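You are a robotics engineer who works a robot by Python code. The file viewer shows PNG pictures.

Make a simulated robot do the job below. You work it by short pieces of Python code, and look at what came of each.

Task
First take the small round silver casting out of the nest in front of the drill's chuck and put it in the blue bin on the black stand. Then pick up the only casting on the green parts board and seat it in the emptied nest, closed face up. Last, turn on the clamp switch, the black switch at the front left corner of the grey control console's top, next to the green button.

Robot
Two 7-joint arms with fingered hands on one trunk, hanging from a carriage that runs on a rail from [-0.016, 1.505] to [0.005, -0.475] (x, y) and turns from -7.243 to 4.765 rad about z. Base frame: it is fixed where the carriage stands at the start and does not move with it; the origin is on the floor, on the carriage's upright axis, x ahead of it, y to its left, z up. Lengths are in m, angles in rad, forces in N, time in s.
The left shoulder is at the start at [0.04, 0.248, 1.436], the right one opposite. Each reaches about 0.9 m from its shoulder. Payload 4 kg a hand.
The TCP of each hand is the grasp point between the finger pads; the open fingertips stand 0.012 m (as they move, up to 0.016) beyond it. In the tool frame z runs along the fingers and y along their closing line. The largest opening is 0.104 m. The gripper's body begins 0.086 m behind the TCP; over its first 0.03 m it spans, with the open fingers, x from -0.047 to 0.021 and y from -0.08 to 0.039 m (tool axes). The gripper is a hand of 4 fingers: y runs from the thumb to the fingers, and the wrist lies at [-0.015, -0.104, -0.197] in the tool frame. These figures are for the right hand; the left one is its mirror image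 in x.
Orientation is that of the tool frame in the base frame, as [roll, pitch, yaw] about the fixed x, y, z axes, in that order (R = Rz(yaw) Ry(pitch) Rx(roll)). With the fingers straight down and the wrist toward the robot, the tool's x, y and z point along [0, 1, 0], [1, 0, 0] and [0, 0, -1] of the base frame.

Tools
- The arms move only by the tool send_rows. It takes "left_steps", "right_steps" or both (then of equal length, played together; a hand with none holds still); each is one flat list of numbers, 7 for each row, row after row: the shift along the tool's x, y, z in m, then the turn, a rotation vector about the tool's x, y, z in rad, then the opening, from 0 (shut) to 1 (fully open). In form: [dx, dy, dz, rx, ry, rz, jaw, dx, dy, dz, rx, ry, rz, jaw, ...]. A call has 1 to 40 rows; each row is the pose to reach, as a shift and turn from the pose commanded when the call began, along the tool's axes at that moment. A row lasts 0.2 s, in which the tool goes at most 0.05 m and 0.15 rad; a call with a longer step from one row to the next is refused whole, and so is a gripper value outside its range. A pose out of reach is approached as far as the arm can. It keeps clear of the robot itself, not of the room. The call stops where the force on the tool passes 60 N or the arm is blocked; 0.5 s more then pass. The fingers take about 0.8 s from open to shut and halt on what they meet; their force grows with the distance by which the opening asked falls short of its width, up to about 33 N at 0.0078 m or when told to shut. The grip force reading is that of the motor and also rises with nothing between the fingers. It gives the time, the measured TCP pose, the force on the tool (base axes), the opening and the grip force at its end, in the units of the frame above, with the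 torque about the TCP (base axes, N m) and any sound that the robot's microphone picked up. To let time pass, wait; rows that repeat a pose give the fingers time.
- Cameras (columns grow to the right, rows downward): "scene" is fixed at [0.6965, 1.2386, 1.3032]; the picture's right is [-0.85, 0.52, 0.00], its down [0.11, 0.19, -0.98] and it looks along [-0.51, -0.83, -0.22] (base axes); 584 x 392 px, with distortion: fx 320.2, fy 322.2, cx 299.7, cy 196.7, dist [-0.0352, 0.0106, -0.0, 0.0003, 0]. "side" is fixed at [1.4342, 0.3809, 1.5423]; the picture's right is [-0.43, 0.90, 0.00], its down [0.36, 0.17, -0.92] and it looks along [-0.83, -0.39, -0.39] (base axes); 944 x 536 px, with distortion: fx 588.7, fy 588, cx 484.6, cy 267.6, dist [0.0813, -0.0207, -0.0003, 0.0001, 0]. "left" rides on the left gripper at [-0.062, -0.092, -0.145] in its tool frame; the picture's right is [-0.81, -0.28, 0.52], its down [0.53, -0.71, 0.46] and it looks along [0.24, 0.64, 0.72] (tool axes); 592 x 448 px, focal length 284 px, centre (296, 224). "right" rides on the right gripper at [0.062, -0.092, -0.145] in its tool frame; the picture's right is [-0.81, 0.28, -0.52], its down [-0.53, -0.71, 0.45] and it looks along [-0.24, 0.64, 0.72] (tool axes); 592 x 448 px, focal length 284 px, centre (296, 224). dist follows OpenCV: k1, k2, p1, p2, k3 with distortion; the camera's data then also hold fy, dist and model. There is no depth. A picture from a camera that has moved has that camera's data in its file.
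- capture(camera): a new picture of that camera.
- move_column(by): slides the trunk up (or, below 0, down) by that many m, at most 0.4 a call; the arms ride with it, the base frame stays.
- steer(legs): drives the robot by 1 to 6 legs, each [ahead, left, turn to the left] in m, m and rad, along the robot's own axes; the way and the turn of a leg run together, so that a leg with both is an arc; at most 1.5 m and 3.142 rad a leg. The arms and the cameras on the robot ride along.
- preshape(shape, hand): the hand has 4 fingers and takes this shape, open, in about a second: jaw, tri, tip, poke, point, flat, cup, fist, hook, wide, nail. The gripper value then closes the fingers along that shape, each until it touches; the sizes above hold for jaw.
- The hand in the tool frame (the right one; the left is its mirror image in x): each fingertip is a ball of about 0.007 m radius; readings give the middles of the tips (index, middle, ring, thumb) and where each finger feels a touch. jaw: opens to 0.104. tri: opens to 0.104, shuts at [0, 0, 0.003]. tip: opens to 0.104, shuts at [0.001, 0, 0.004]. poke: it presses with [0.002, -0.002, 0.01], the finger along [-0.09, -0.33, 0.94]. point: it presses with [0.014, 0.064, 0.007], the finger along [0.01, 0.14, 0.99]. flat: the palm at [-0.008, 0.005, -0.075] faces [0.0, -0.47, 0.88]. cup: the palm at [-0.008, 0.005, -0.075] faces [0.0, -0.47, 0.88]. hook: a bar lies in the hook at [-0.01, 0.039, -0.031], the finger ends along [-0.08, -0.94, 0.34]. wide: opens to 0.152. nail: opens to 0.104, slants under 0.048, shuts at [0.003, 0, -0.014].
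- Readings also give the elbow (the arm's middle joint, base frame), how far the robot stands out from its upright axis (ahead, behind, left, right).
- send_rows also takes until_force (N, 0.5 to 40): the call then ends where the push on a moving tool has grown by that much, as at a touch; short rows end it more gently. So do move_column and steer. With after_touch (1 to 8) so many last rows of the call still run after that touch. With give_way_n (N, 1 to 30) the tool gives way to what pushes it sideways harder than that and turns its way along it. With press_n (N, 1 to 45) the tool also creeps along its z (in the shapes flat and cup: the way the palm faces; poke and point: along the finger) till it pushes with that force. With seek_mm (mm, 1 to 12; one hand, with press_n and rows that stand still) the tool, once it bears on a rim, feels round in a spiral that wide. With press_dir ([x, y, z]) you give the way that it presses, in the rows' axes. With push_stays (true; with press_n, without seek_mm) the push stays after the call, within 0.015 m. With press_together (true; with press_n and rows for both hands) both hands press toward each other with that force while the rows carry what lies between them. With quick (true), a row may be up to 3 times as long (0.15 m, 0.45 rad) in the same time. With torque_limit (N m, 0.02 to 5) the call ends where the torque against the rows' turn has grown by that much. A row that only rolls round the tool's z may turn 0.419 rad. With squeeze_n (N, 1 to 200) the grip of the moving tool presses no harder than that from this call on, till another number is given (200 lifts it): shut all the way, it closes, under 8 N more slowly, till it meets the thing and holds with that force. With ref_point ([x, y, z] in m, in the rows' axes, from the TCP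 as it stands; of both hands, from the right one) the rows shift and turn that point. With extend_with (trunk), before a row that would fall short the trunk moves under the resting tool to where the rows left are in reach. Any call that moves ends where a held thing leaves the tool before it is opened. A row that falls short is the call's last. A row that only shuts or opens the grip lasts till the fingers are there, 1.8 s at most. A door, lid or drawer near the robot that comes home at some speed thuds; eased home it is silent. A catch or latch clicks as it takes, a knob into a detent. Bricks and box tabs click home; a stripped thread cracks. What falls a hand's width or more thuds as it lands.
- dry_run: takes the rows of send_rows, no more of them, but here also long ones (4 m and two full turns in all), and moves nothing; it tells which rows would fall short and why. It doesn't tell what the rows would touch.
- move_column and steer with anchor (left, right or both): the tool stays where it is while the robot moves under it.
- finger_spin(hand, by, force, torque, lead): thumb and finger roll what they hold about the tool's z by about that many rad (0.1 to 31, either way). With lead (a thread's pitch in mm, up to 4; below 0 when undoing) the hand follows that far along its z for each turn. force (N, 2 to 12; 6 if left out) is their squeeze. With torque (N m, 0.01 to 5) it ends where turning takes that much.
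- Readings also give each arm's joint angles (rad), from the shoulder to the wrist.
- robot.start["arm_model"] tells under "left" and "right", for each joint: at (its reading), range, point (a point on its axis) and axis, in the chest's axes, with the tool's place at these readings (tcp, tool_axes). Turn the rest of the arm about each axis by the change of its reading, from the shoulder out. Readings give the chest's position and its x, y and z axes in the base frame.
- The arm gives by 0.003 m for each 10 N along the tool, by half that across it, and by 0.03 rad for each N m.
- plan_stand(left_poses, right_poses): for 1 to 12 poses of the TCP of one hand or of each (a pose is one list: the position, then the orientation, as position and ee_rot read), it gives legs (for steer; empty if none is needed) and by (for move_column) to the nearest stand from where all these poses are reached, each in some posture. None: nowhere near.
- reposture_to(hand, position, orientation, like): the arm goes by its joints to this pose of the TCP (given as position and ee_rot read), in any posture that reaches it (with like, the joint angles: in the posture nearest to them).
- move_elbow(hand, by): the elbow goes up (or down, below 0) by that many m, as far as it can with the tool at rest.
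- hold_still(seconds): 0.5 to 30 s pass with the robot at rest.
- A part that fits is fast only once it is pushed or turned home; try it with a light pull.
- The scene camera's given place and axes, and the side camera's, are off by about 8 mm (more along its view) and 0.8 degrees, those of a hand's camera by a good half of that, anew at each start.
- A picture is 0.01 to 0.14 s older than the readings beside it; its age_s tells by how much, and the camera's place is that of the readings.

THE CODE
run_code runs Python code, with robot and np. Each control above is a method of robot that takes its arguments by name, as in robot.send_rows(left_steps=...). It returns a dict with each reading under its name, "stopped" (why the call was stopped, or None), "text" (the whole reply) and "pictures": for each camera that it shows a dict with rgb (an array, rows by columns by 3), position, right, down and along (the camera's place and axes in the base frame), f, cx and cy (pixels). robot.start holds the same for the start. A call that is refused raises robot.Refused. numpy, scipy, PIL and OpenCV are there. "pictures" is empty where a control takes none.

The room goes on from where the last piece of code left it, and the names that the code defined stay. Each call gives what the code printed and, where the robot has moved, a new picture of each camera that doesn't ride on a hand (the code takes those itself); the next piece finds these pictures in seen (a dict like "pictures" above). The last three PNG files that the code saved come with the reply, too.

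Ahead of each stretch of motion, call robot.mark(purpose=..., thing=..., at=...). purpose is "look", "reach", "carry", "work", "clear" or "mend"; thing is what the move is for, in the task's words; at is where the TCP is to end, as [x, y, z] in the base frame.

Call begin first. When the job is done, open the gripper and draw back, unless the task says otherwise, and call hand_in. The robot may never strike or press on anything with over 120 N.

Request:
begin()

```text
The code runs in /workdir/runs/start0.
clock: 0.0
left_position: [0.6201, -0.0206, 1.2591]
left_ee_rot: [-3.141, 0.0, 1.572]
left_wrist_force: [0.3, 0.1, 0.4]
left_moment: [0.02, -0.03, 0.03]
left_finger_gap: 0.1037
left_grasp_force: 0.2
left_shape: jaw
left_fingertips: [[-0.0059, 0.0579, 0.0025], [0.0114, 0.0583, 0.0039], [0.0282, 0.0601, -0.0002], [-0.0002, -0.0585, 0.0024]]
left_joint angles: [1.304, 0.227, -1.175, 1.485, 0.686, -1.578, 1.068]
left_elbow: [0.354, 0.2913, 1.3626]
right_position: [0.3819, -0.3981, 1.2229]
right_ee_rot: [-3.14, -0.001, 1.571]
right_wrist_force: [0.3, 0.0, -0.2]
right_moment: [-0.01, 0.01, 0.0]
right_finger_gap: 0.1036
right_grasp_force: 0.1
right_shape: jaw
right_fingertips: [[0.0056, 0.0578, 0.0034], [-0.0112, 0.0592, 0.0042], [-0.0278, 0.0588, 0.0008], [-0.0007, -0.0594, 0.0017]]
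right_joint angles: [0.03, 2.541, -0.564, 2.447, 0.555, -0.157, 1.798]
right_elbow: [0.0556, -0.4443, 1.6987]
trunk travel left (down, up): [-0.558, 0.205]
robot x, y, heading: [0.003, 0.0033, -0.004]
stands out: [0.697, 0.094, 0.369, 0.523]
chest position: [-0.0007, 0.0005, 1.4365]
chest axes: [[1.0, 0.0, 0.0], [0.0, 1.0, 0.0], [0.0, 0.0, 1.0]]
at 0 s; pictures: scene, side
```

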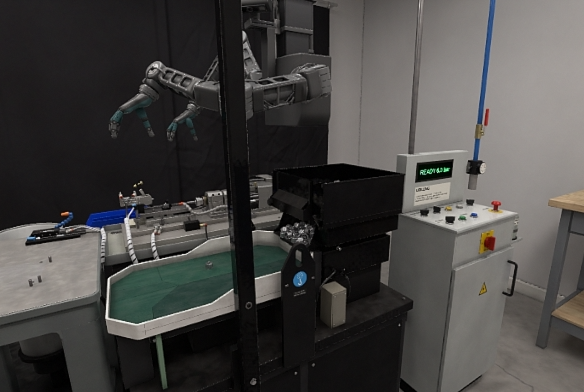

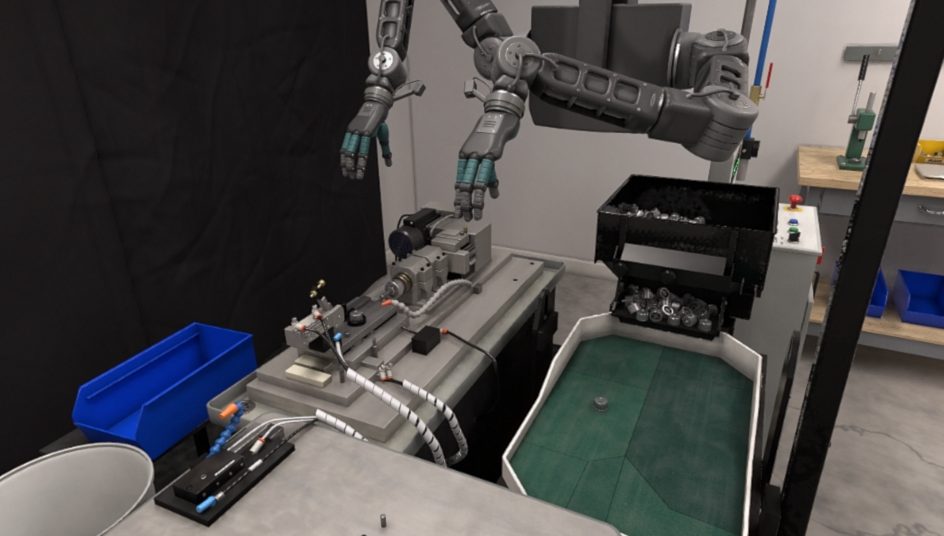

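```python
import numpy as np, cv2
from PIL import Image
print(robot.start.keys())
for k,v in robot.start['pictures'].items():
    print(k,{a:(b if a!='rgb' else b.shape) for a,b in v.items()})
print(robot.start['arm_model'])
P={}
for c in ['left','right']:
    r=robot.capture(camera=c)
    print(r['text'])
    P[c]=r['pictures'][c]
    print({a:(b if a!='rgb' else b.shape) for a,b in P[c].items()})
def save(img,name,box=None,s=2):
    if isinstance(img,dict): img=img['rgb']
    img=np.asarray(img)
    if box is not None:
        x0,y0,x1,y1=box; img=img[y0:y1,x0:x1]
    img=cv2.resize(img,None,fx=s,fy=s,interpolation=cv2.INTER_CUBIC)
    Image.fromarray(img).save(name)
save(P['left'],'l.png');save(P['right'],'r.png')
save(robot.start['pictures']['side'],'s.png',(240,190,560,430),4)
```

```text
dict_keys(['stopped', 'text', 'clock', 'left_position', 'left_ee_rot', 'left_wrist_force', 'left_moment', 'left_finger_gap', 'left_grasp_force', 'left_shape', 'left_fingertips', 'left_joint angles', 'left_elbow', 'right_position', 'right_ee_rot', 'right_wrist_force', 'right_moment', 'right_finger_gap', 'right_grasp_force', 'right_shape', 'right_fingertips', 'right_joint angles', 'right_elbow', 'trunk travel left (down, up)', 'robot x, y, heading', 'stands out', 'chest position', 'chest axes', 'pictures', 'arm_model'])
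scene {'position': array([0.6965, 1.2386, 1.3032]), 'right': array([-0.8525,  0.5227,  0.    ]), 'down': array([ 0.1148,  0.1872, -0.9756]), 'along': array([-0.5099, -0.8317, -0.2196]), 'f': 320.2, 'cx': 299.7, 'cy': 196.7, 'fy': 322.2, 'dist': array([-0.0352,  0.0106, -0.    ,  0.0003,  0.    ]), 'model': 'radial', 'age_s': 0.042, 'rgb': (392, 584, 3)}
right {'position': array([ 0.2895, -0.3361,  1.3679]), 'right': array([ 0.2752, -0.8106,  0.5169]), 'down': array([-0.714 , -0.5324, -0.4548]), 'along': array([ 0.6439, -0.2439, -0.7251]), 'f': 283.6, 'cx': 296.0, 'cy': 224.0, 'age_s': 0.055, 'rgb': (448, 592, 3)}
left {'position': array([ 0.5288, -0.0811,  1.4049]), 'right': array([-0.2745, -0.811 , -0.5168]), 'down': array([-0.714 ,  0.5319, -0.4553]), 'along': array([ 0.6441,  0.244 , -0.725 ]), 'f': 283.6, 'cx': 296.0, 'cy': 224.0, 'age_s': 0.03, 'rgb': (448, 592, 3)}
side {'position': array([1.4342, 0.3809, 1.5423]), 'right': array([-0.4293,  0.9031,  0.    ]), 'down': array([ 0.3561,  0.1693, -0.919 ]), 'along': array([-0.83  , -0.3946, -0.3943]), 'f': 588.7, 'cx': 484.6, 'cy': 267.6, 'fy': 588.0, 'dist': array([ 0.0813, -0.0207, -0.0003,  0.0001,  0.    ]), 'model': 'radial', 'age_s': 0.035, 'rgb': (536, 944, 3)}
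{'left': {'at': [1.30394, 0.22654, -1.17391, 1.48493, 0.68504, -1.5776, 1.06832], 'range': [[-1.15192, 2.96706], [-0.40143, 2.56563], [-2.56563, 2.56563], [0.03491, 2.51327], [-2.86234, 2.86234], [-2.00713, 2.00713], [-3.00197, 3.00197]], 'point': [[0.04, 0.1765, 0.0], [0.04, 0.2483, 0.0], [0.1315, 0.2701, -0.025], [0.3543, 0.2935, -0.0736], [0.4252, 0.2042, -0.0491], [0.5163, -0.0052, 0.0214], [0.5494, -0.0051, -0.0225]], 'axis': [[0.0, -1.0, 0.0], [0.2637, 0.0, 0.9646], [-0.9399, -0.2247, 0.257], [-0.1595, -0.3767, -0.9125], [-0.3814, 0.8761, -0.295], [-0.6996, -0.4821, -0.5273], [-0.6016, -0.0007, 0.7988]], 'slides': [False, False, False, False, False, False, False], 'tcp': [0.6207, -0.02, -0.1759], 'tool_axes': [[-0.0009, 1.0, 0.0002], [1.0, 0.0009, -0.0003], [-0.0003, 0.0002, -1.0]]}, 'right': {'at': [0.02967, 2.54102, -0.56304, 2.44643, 0.55449, -0.15656, 1.79751], 'range': [[-1.15192, 2.96706], [-0.40143, 2.56563], [-2.56563, 2.56563], [0.03491, 2.51327], [-2.86234, 2.86234], [-2.00713, 2.00713], [-3.00197, 3.00197]], 'point': [[0.04, -0.1765, 0.0], [0.04, -0.2483, 0.0], [0.0376, -0.3033, 0.0803], [0.0583, -0.4452, 0.2591], [0.1417, -0.4496, 0.1777], [0.277, -0.4133, -0.016], [0.3101, -0.4133, -0.0599]], 'axis': [[0.0, -1.0, 0.0], [-0.9996, 0.0, -0.0297], [-0.0245, -0.5651, 0.8247], [0.5193, 0.6977, 0.4935], [0.566, 0.1519, -0.8103], [0.7786, 0.2246, 0.586], [0.6014, -0.0001, -0.799]], 'slides': [False, False, False, False, False, False, False], 'tcp': [0.3813, -0.3983, -0.2133], 'tool_axes': [[0.0002, 1.0, 0.0], [1.0, -0.0002, -0.0006], [-0.0006, 0.0, -1.0]]}}
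taken
{'position': array([ 0.5288, -0.0811,  1.4049]), 'right': array([-0.2745, -0.811 , -0.5168]), 'down': array([-0.714 ,  0.5319, -0.4553]), 'along': array([ 0.6441,  0.244 , -0.725 ]), 'f': 283.6, 'cx': 296.0, 'cy': 224.0, 'age_s': 0.03, 'rgb': (448, 592, 3)}
taken
{'position': array([ 0.2895, -0.3361,  1.3679]), 'right': array([ 0.2752, -0.8106,  0.5169]), 'down': array([-0.714 , -0.5324, -0.4548]), 'along': array([ 0.6439, -0.2439, -0.7251]), 'f': 283.6, 'cx': 296.0, 'cy': 224.0, 'age_s': 0.055, 'rgb': (448, 592, 3)}
at 0 s; pictures: l.png, r.png, s.png
```

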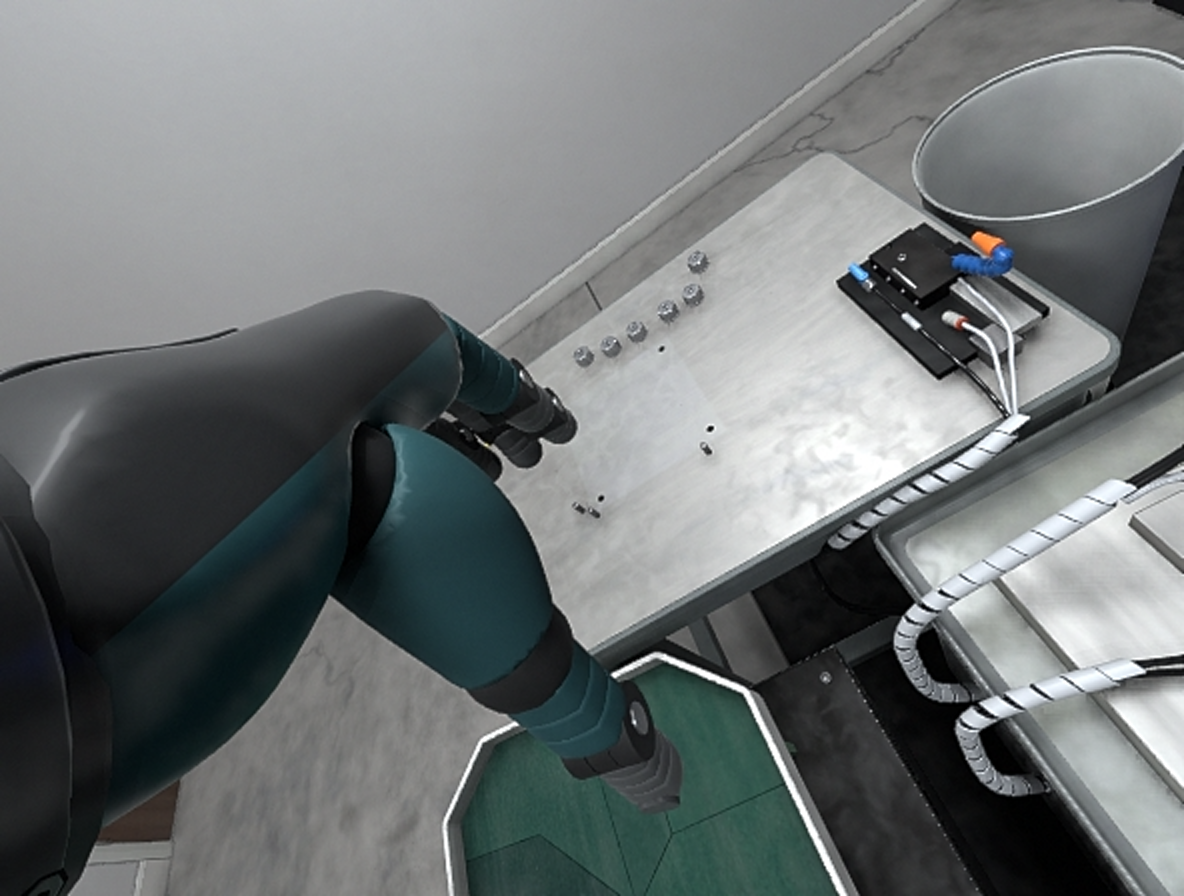

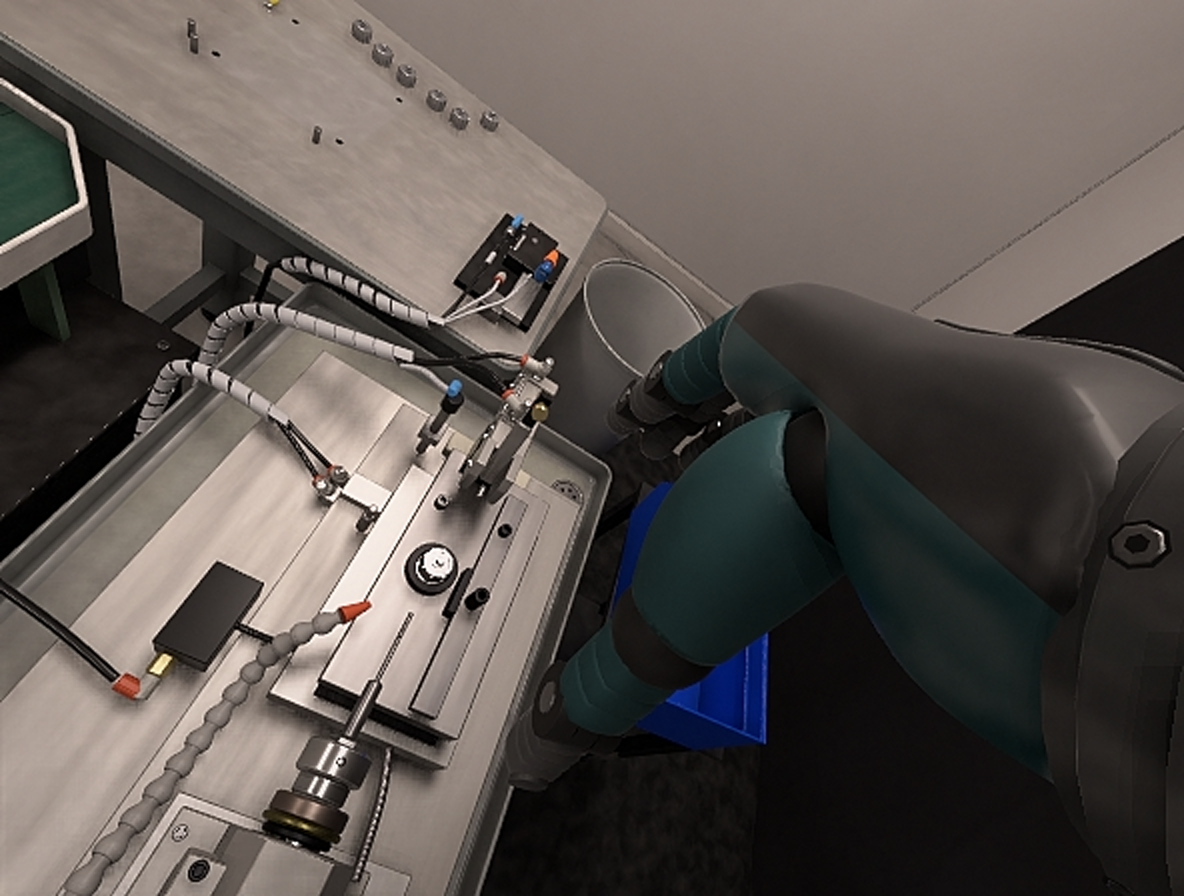

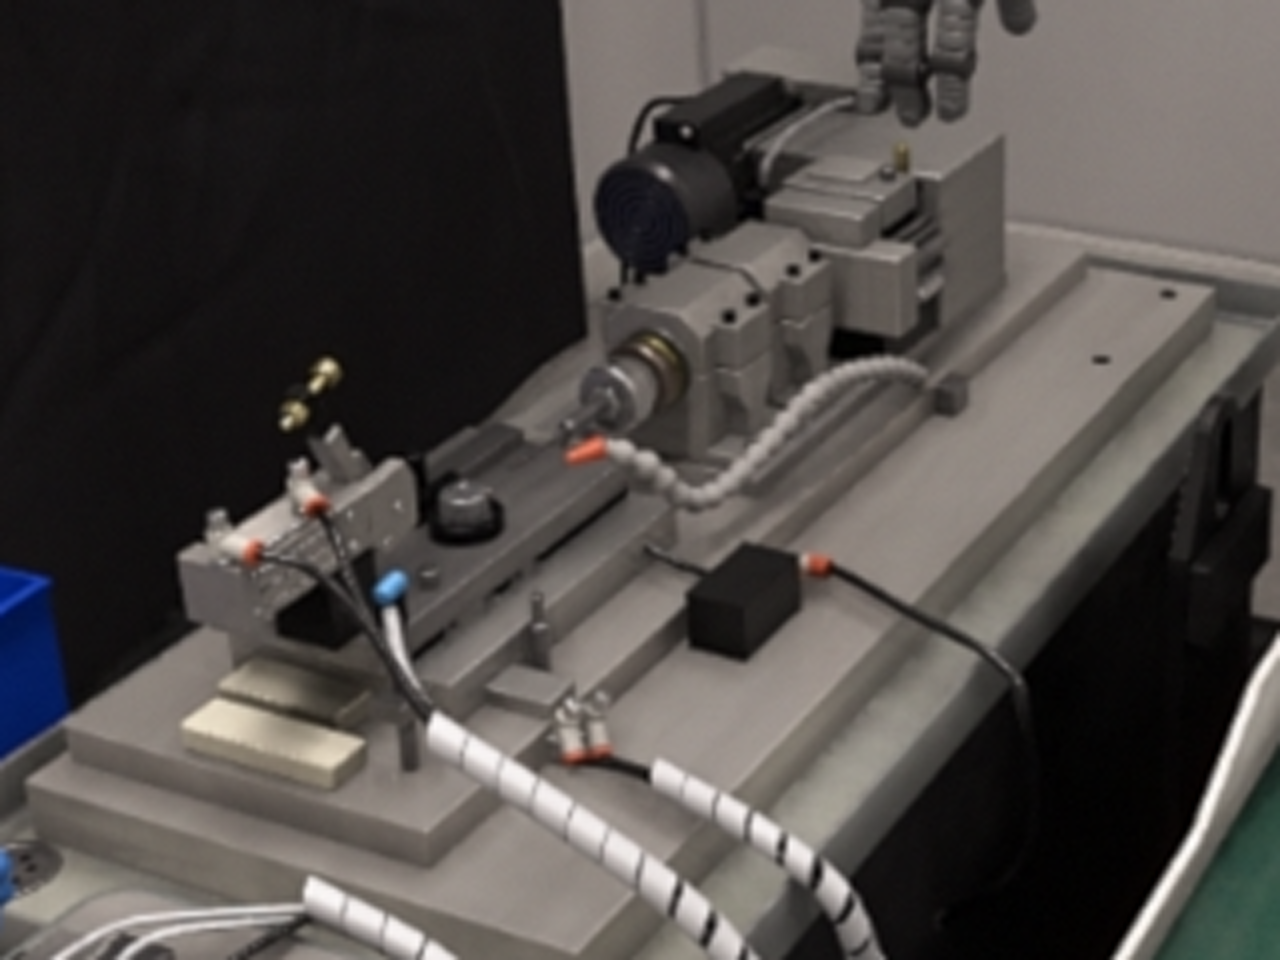

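```python
S=robot.start['pictures']
save(P['right'],'a.png',(170,220,270,330),10)
save(S['side'],'b.png',(325,280,395,345),14)
save(S['scene'],'c.png',(390,140,540,280),8)
```

```text
at 0 s; pictures: a.png, b.png, c.png
```

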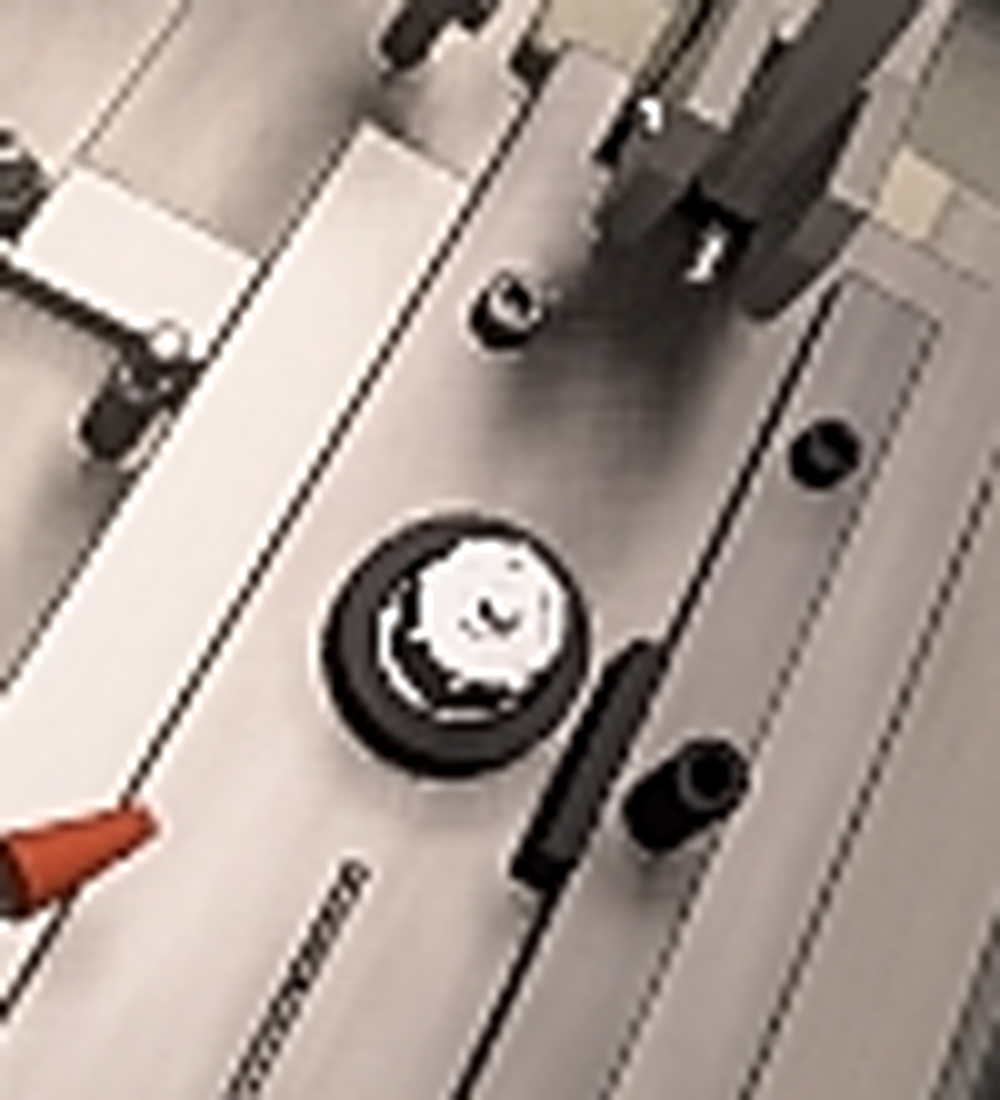

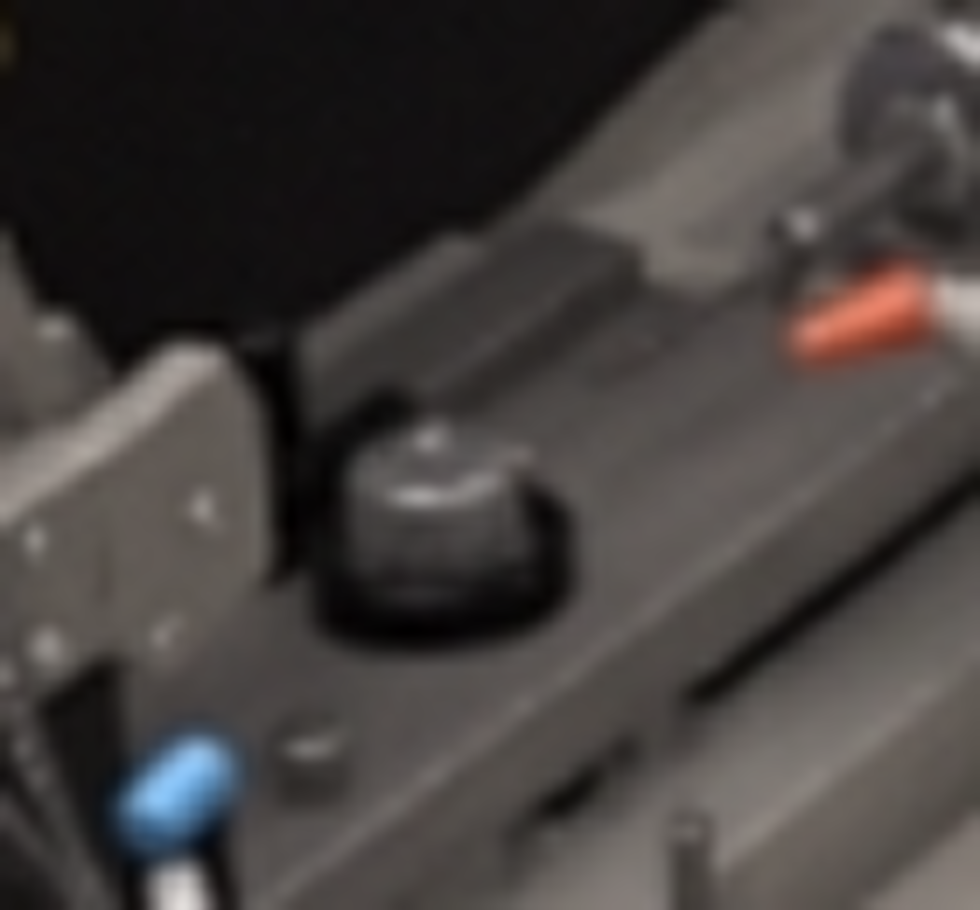

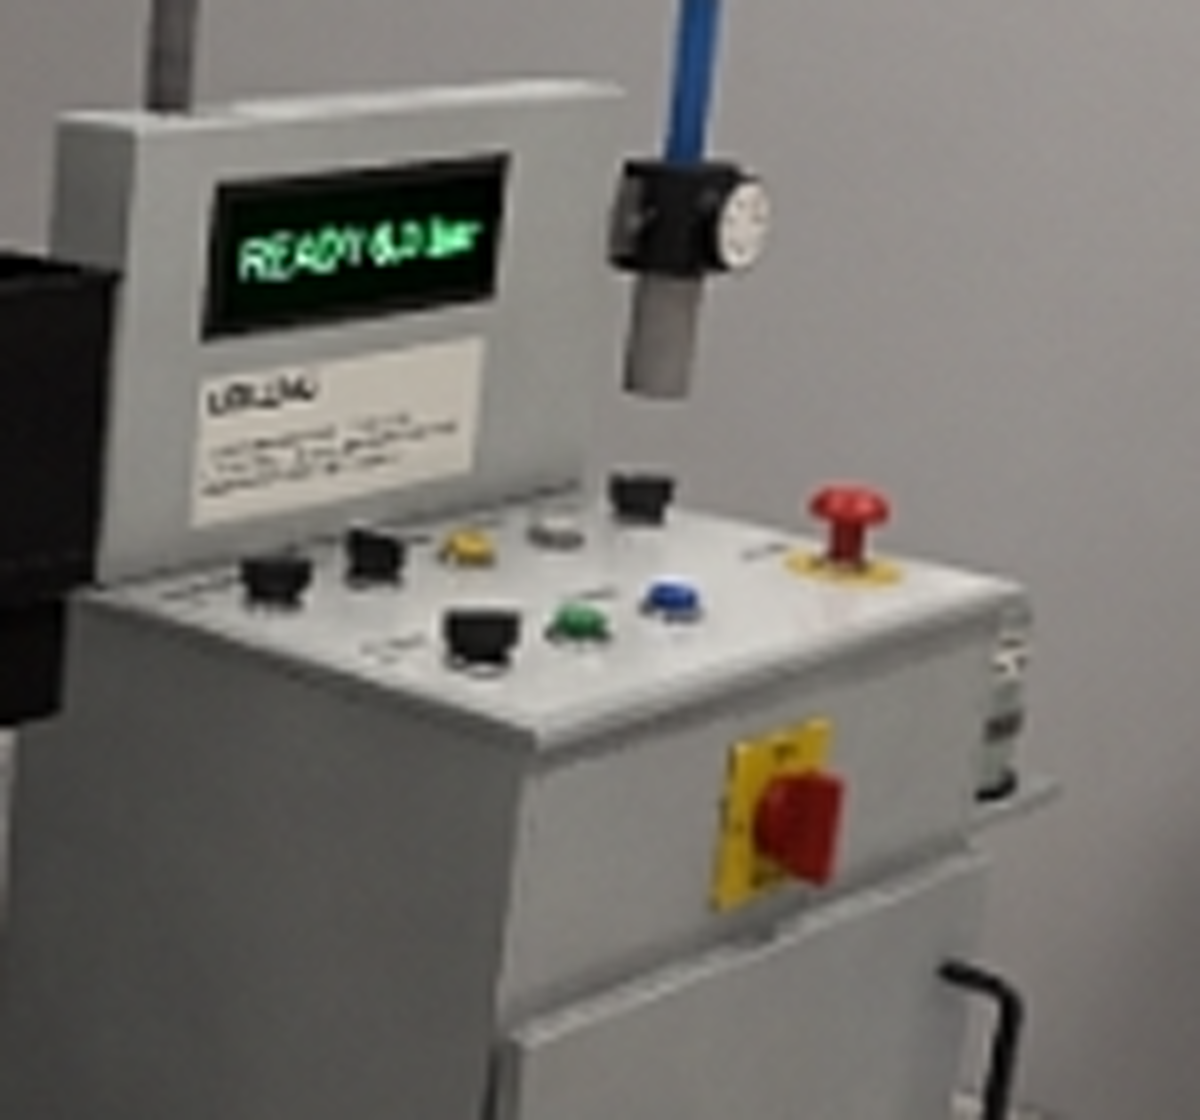

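```python
save(S['side'],'a.png',(575,380,630,430),18)
save(S['side'],'b.png',(740,170,850,290),9)
save(S['scene'],'c.png',(70,160,330,350),5)
```

```text
at 0 s; pictures: a.png, b.png, c.png
```

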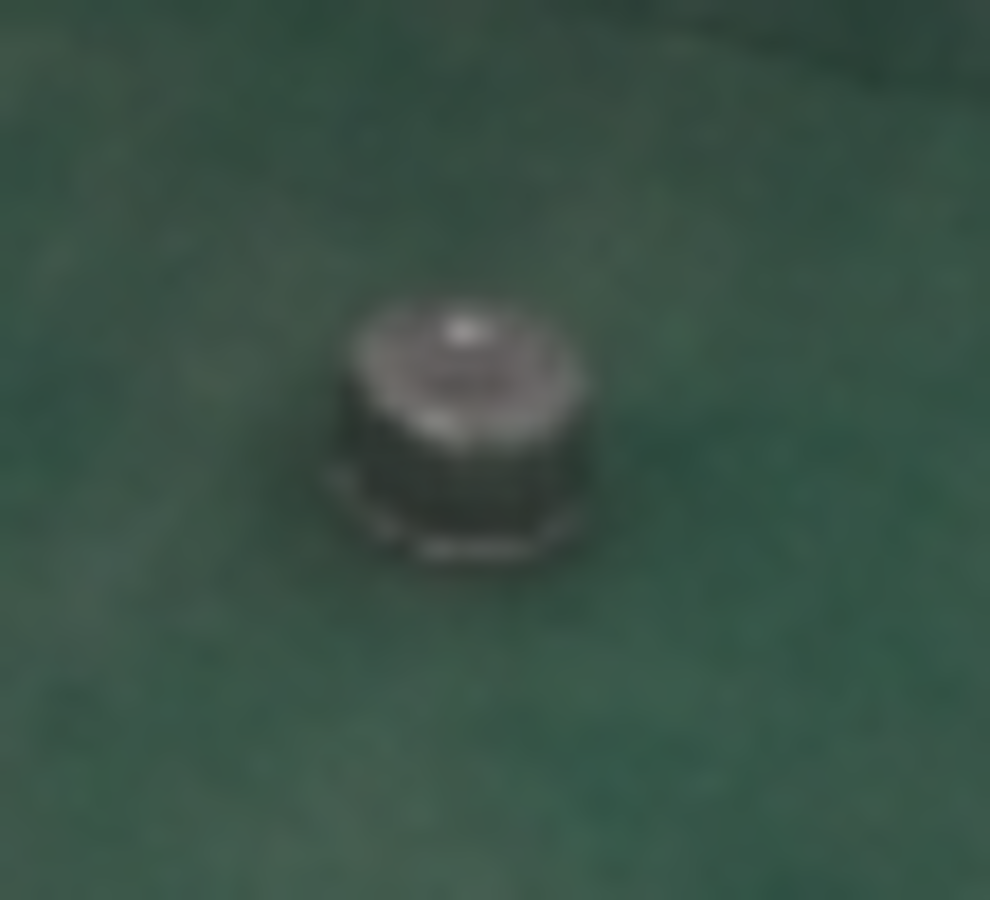

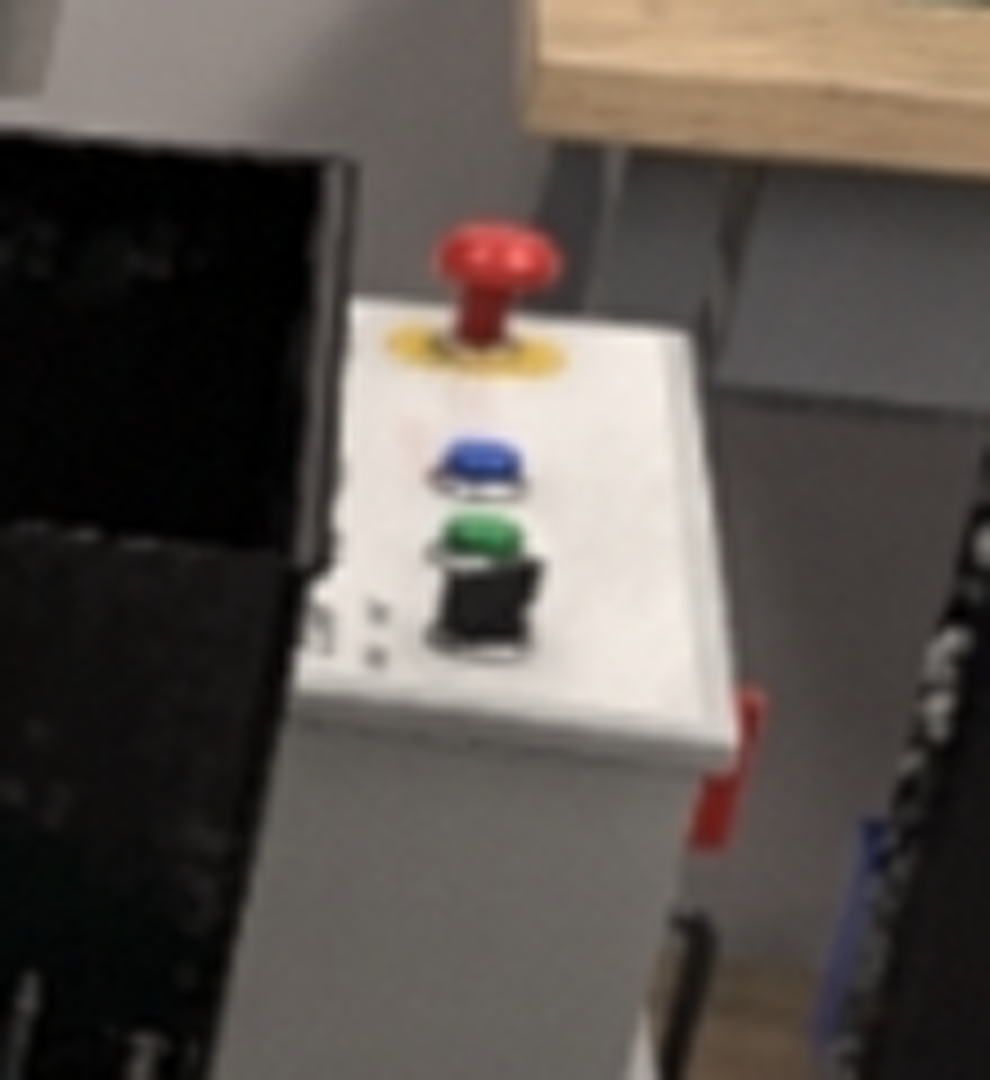

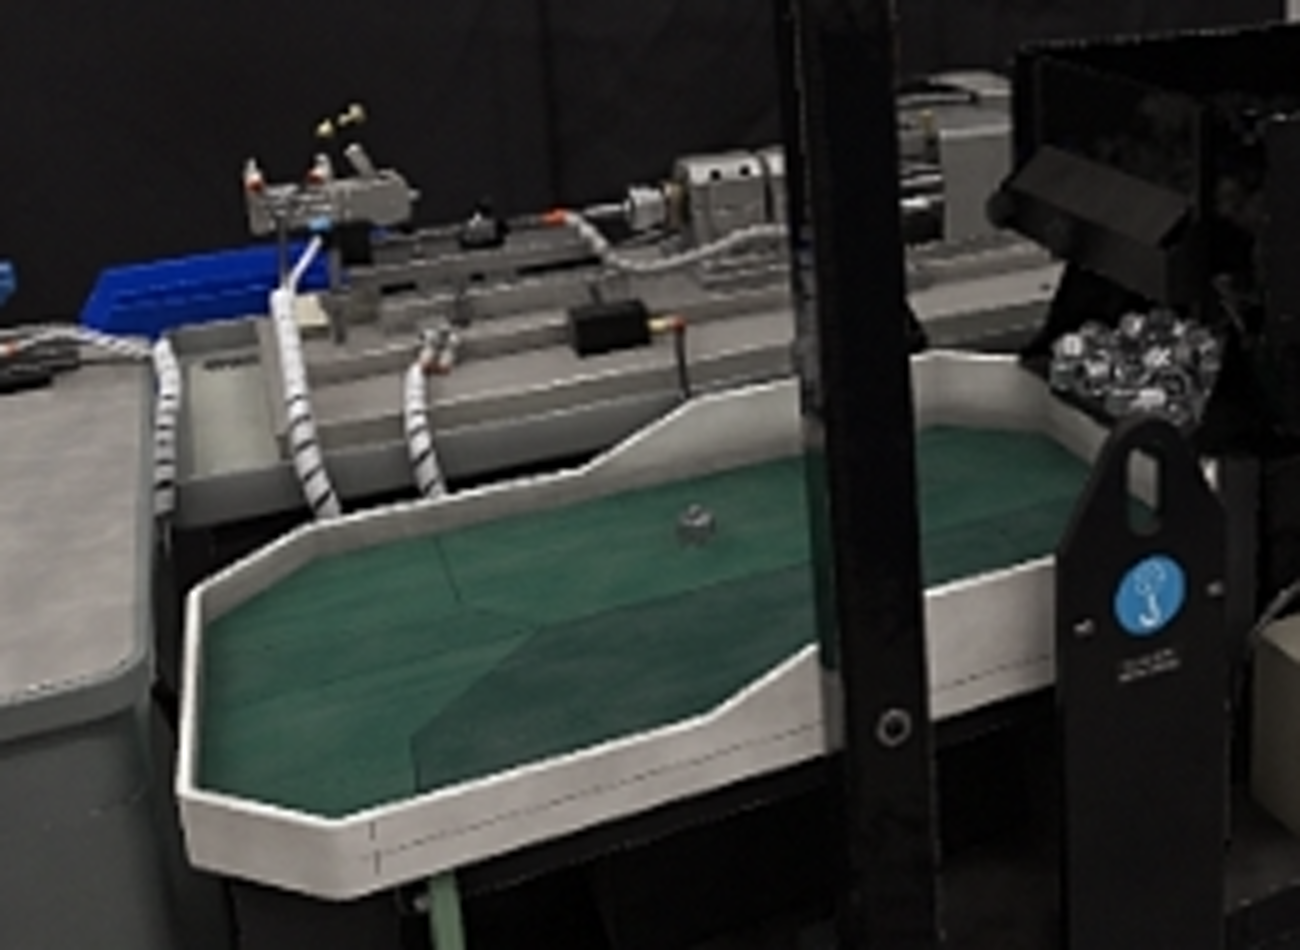

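```python
from scipy.spatial.transform import Rotation as Rot
def ray(c,u,v):
    fx=c['f'];fy=c.get('fy',fx)
    if 'dist' in c:
        K=np.array([[fx,0,c['cx']],[0,fy,c['cy']],[0,0,1]])
        x,y=cv2.undistortPoints(np.array([[[u,v]]],float),K,np.array(c['dist']))[0,0]
    else: x=(u-c['cx'])/fx;y=(v-c['cy'])/fy
    d=x*np.array(c['right'])+y*np.array(c['down'])+np.array(c['along'])
    return np.array(c['position']),d/np.linalg.norm(d)
def proj(c,p):
    p=np.atleast_2d(p)-np.array(c['position'])
    q=np.stack([p@c['right'],p@c['down'],p@c['along']],1)
    x=q[:,0]/q[:,2];y=q[:,1]/q[:,2]
    if 'dist' in c:
        k1,k2,p1,p2,k3=c['dist'];r2=x*x+y*y;g=1+k1*r2+k2*r2**2+k3*r2**3
        x,y=x*g+2*p1*x*y+p2*(r2+2*x*x),y*g+p1*(r2+2*y*y)+2*p2*x*y
    return np.stack([c['f']*x+c['cx'],c.get('fy',c['f'])*y+c['cy']],1)
def tri(*obs):
    A=np.zeros((3,3));b=np.zeros(3);rs=[ray(*o) for o in obs]
    for o,d in rs:
        M=np.eye(3)-np.outer(d,d);A+=M;b+=M@o
    p=np.linalg.solve(A,b)
    return p.round(4),[round(float(np.linalg.norm((np.eye(3)-np.outer(d,d))@(p-o))),4) for o,d in rs]
def onz(c,u,v,z):
    o,d=ray(c,u,v);return (o+d*(z-o[2])/d[2]).round(4)
sc,sd,R0,L0=S['scene'],S['side'],P['right'],P['left']
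print('nest top',tri((sd,325+432/14-.5,280+460/14-.5),(R0,170+49.2-.5,220+61.2-.5)), tri((sd,325+432/14-.5,280+460/14-.5),(R0,170+49.2-.5,220+61.2-.5),(sc,70+482/5-.5,160+213/5-.5)))
print('board cast',tri((sd,575+468/18-.5,380+370/18-.5),(sc,70+696/5-.5,160+513/5-.5)))
print('switch',tri((sd,740+487/9-.5,170+575/9-.5),(sc,390+482/8-.5,140+615/8-.5)))
print('green',tri((sd,740+484/9-.5,170+528/9-.5),(sc,390+579/8-.5,140+614/8-.5)))
print('blue',tri((sd,740+482/9-.5,170+452/9-.5),(sc,390+672/8-.5,140+592/8-.5)))
print('estop',tri((sd,740+499/9-.5,170+250/9-.5),(sc,390+850/8-.5,140+500/8-.5)))
print('console corner',tri((sd,740+735/9-.5,170+742/9-.5),(sc,390+537/8-.5,140+738/8-.5)))
print('nozzle tip',tri((sd,325+790/14-.5,280+345/14-.5),(R0,170+15.5-.5,220+82-.5),(sc,70+545/5-.5,160+217/5-.5)))
print('blue fitting',tri((sd,325+180/14-.5,280+790/14-.5),(R0,454/2-.5,388/2-.5),(sc,70+320/5-.5,160+223/5-.5)))
print('brass top',tri((sd,240+325/4-.5,190+373/4-.5),(R0,540/2-.5,411/2-.5),(sc,70+355/5-.5,160+113/5-.5)))
save(sd,'a.png',(0,290,330,536),4)
save(sd,'b.png',(480,150,860,536),3)
save(R0,'c.png',(140,150,400,400),5)
```

```text
nest top (array([ 0.4868, -0.3949,  0.9225]), [0.0017, 0.0017]) (array([ 0.4768, -0.3951,  0.9293]), [0.0112, 0.0073, 0.0146])
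board cast (array([0.4213, 0.1616, 0.8203]), [0.0053, 0.0053])
switch (array([-0.4853,  0.4889,  0.9338]), [0.0041, 0.0041])
green (array([-0.5719,  0.4898,  0.922 ]), [0.0034, 0.0034])
blue (array([-0.6619,  0.4888,  0.9213]), [0.0027, 0.0027])
estop (array([-0.8409,  0.4887,  0.9494]), [0.0037, 0.0037])
console corner (array([-0.4261,  0.5627,  0.9038]), [0.0002, 0.0002])
nozzle tip (array([ 0.4229, -0.365 ,  0.9279]), [0.0073, 0.0089, 0.0129])
blue fitting (array([ 0.6192, -0.3306,  0.9546]), [0.0083, 0.0051, 0.0097])
brass top (array([ 0.5759, -0.3952,  1.0408]), [0.0083, 0.0053, 0.0096])
at 0 s; pictures: a.png, b.png, c.png
```

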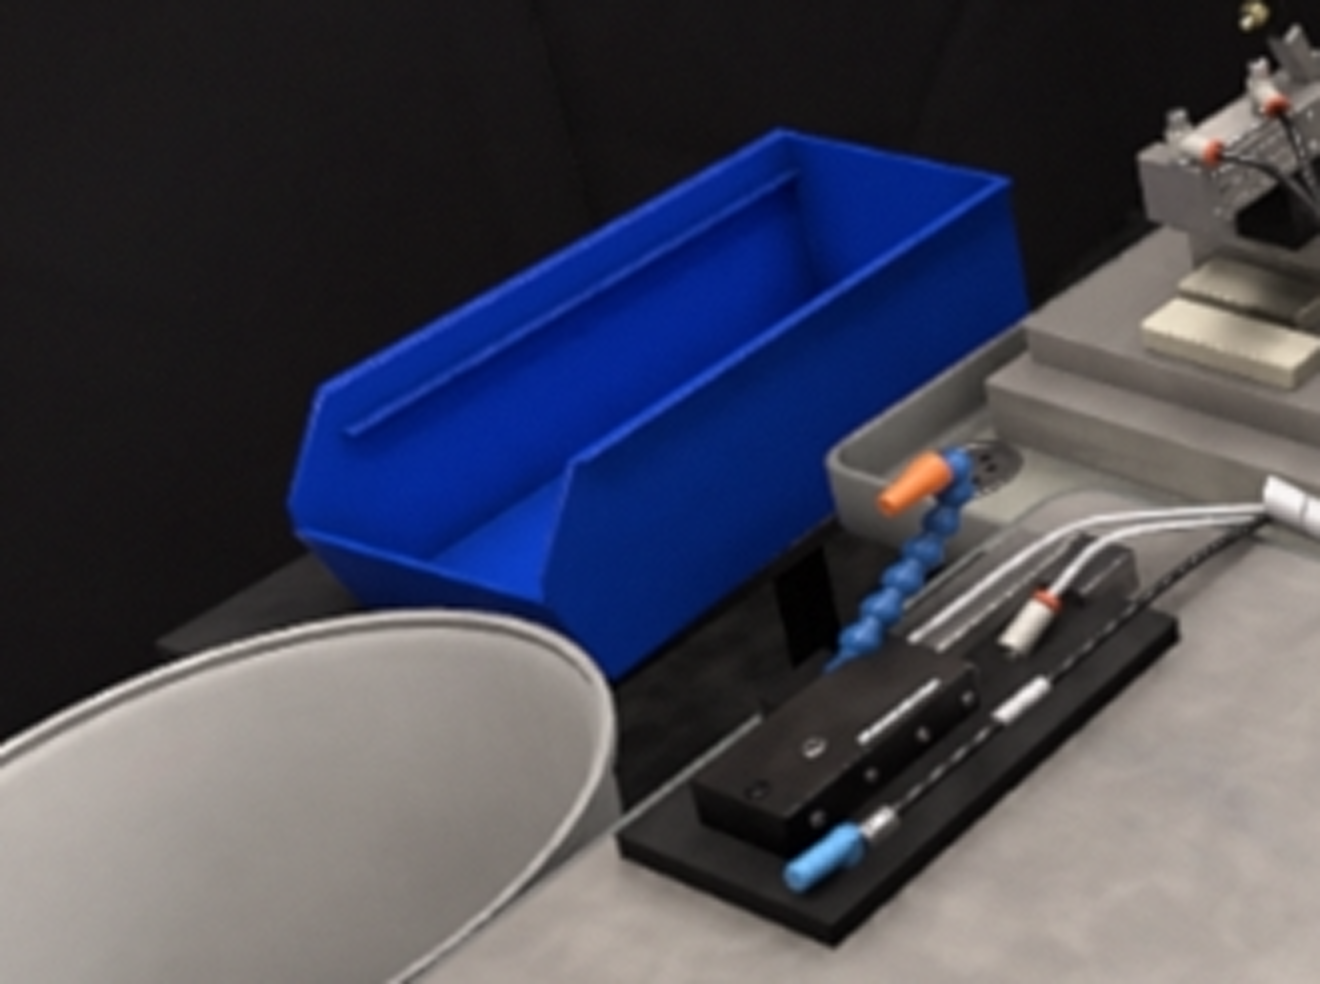

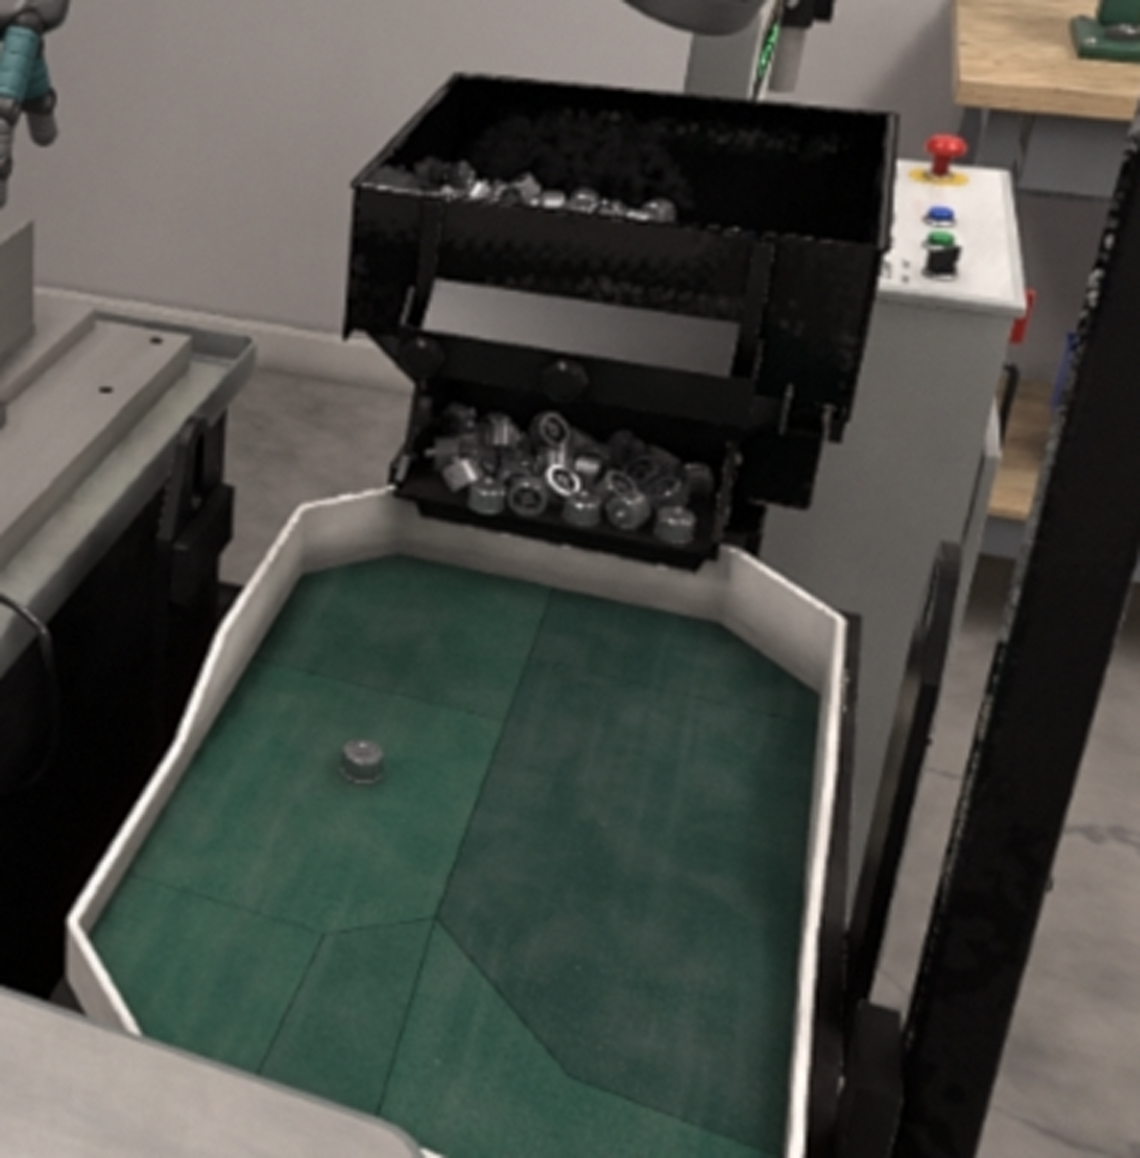

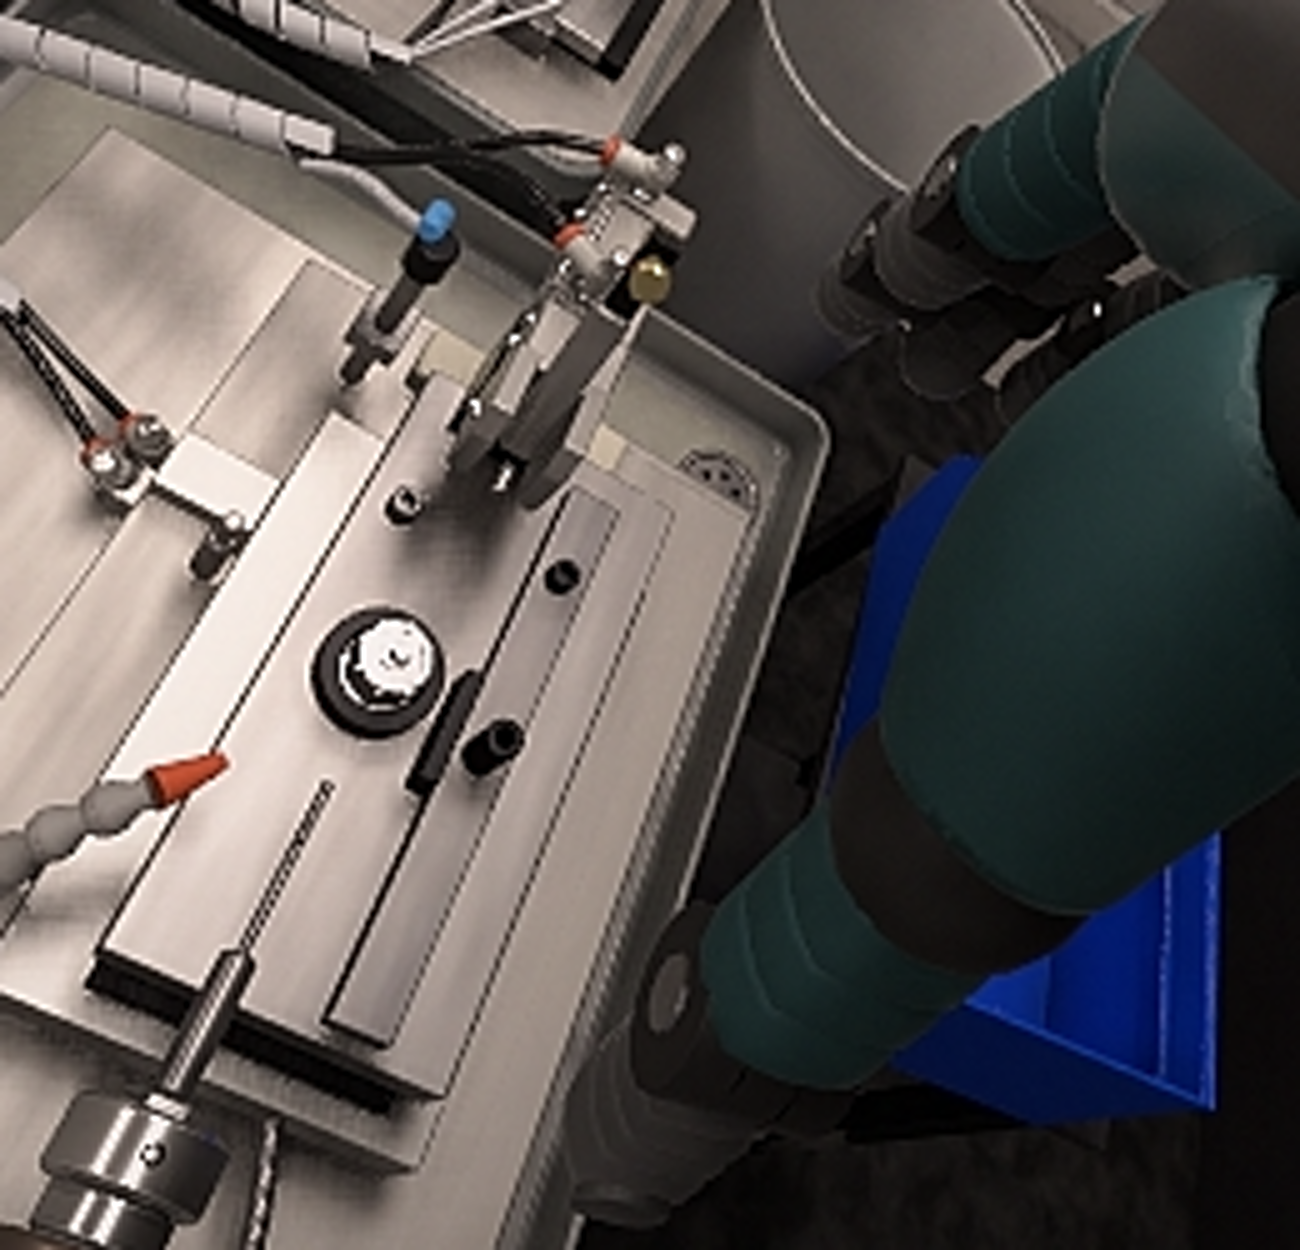

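```python
from PIL import ImageDraw
def grid(c,name,box,s,step=10,pts=None,gamma=1.0):
    img=c['rgb'] if isinstance(c,dict) else c
    x0,y0,x1,y1=box
    im=cv2.resize(np.asarray(img)[y0:y1,x0:x1],None,fx=s,fy=s,interpolation=cv2.INTER_CUBIC)
    if gamma!=1: im=(255*(im/255.)**gamma).astype(np.uint8)
    im=Image.fromarray(im);d=ImageDraw.Draw(im)
    for x in range((x0//step+1)*step,x1,step):
        X=(x-x0+.5)*s;d.line([(X,0),(X,8)],fill=(255,255,0));d.text((X+2,8),str(x),fill=(255,255,0))
    for y in range((y0//step+1)*step,y1,step):
        Y=(y-y0+.5)*s;d.line([(0,Y),(8,Y)],fill=(255,255,0));d.text((10,Y-5),str(y),fill=(255,255,0))
    if pts is not None:
        for p in pts:
            X=(p[0]-x0+.5)*s;Y=(p[1]-y0+.5)*s
            d.ellipse([X-2,Y-2,X+2,Y+2],fill=(255,0,255))
    im.save(name)
def pose(r,h):
    return np.array(r[h+'_position']),Rot.from_euler('xyz',r[h+'_ee_rot']).as_matrix()
st=robot.start
tips=[]
for h in ['left','right']:
    p,R=pose(st,h);tips+=[p+R@np.array(t) for t in st[h+'_fingertips']]
tips=np.array(tips)
grid(sd,'a.png',(320,100,520,240),6,pts=proj(sd,tips),gamma=.7)
grid(sc,'b.png',(90,0,350,160),5,pts=proj(sc,tips),gamma=.7)
grid(sc,'c.png',(0,0,584,392),2,step=50,gamma=.6)
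```

```text
at 0 s; pictures: a.png, b.png, c.png
```

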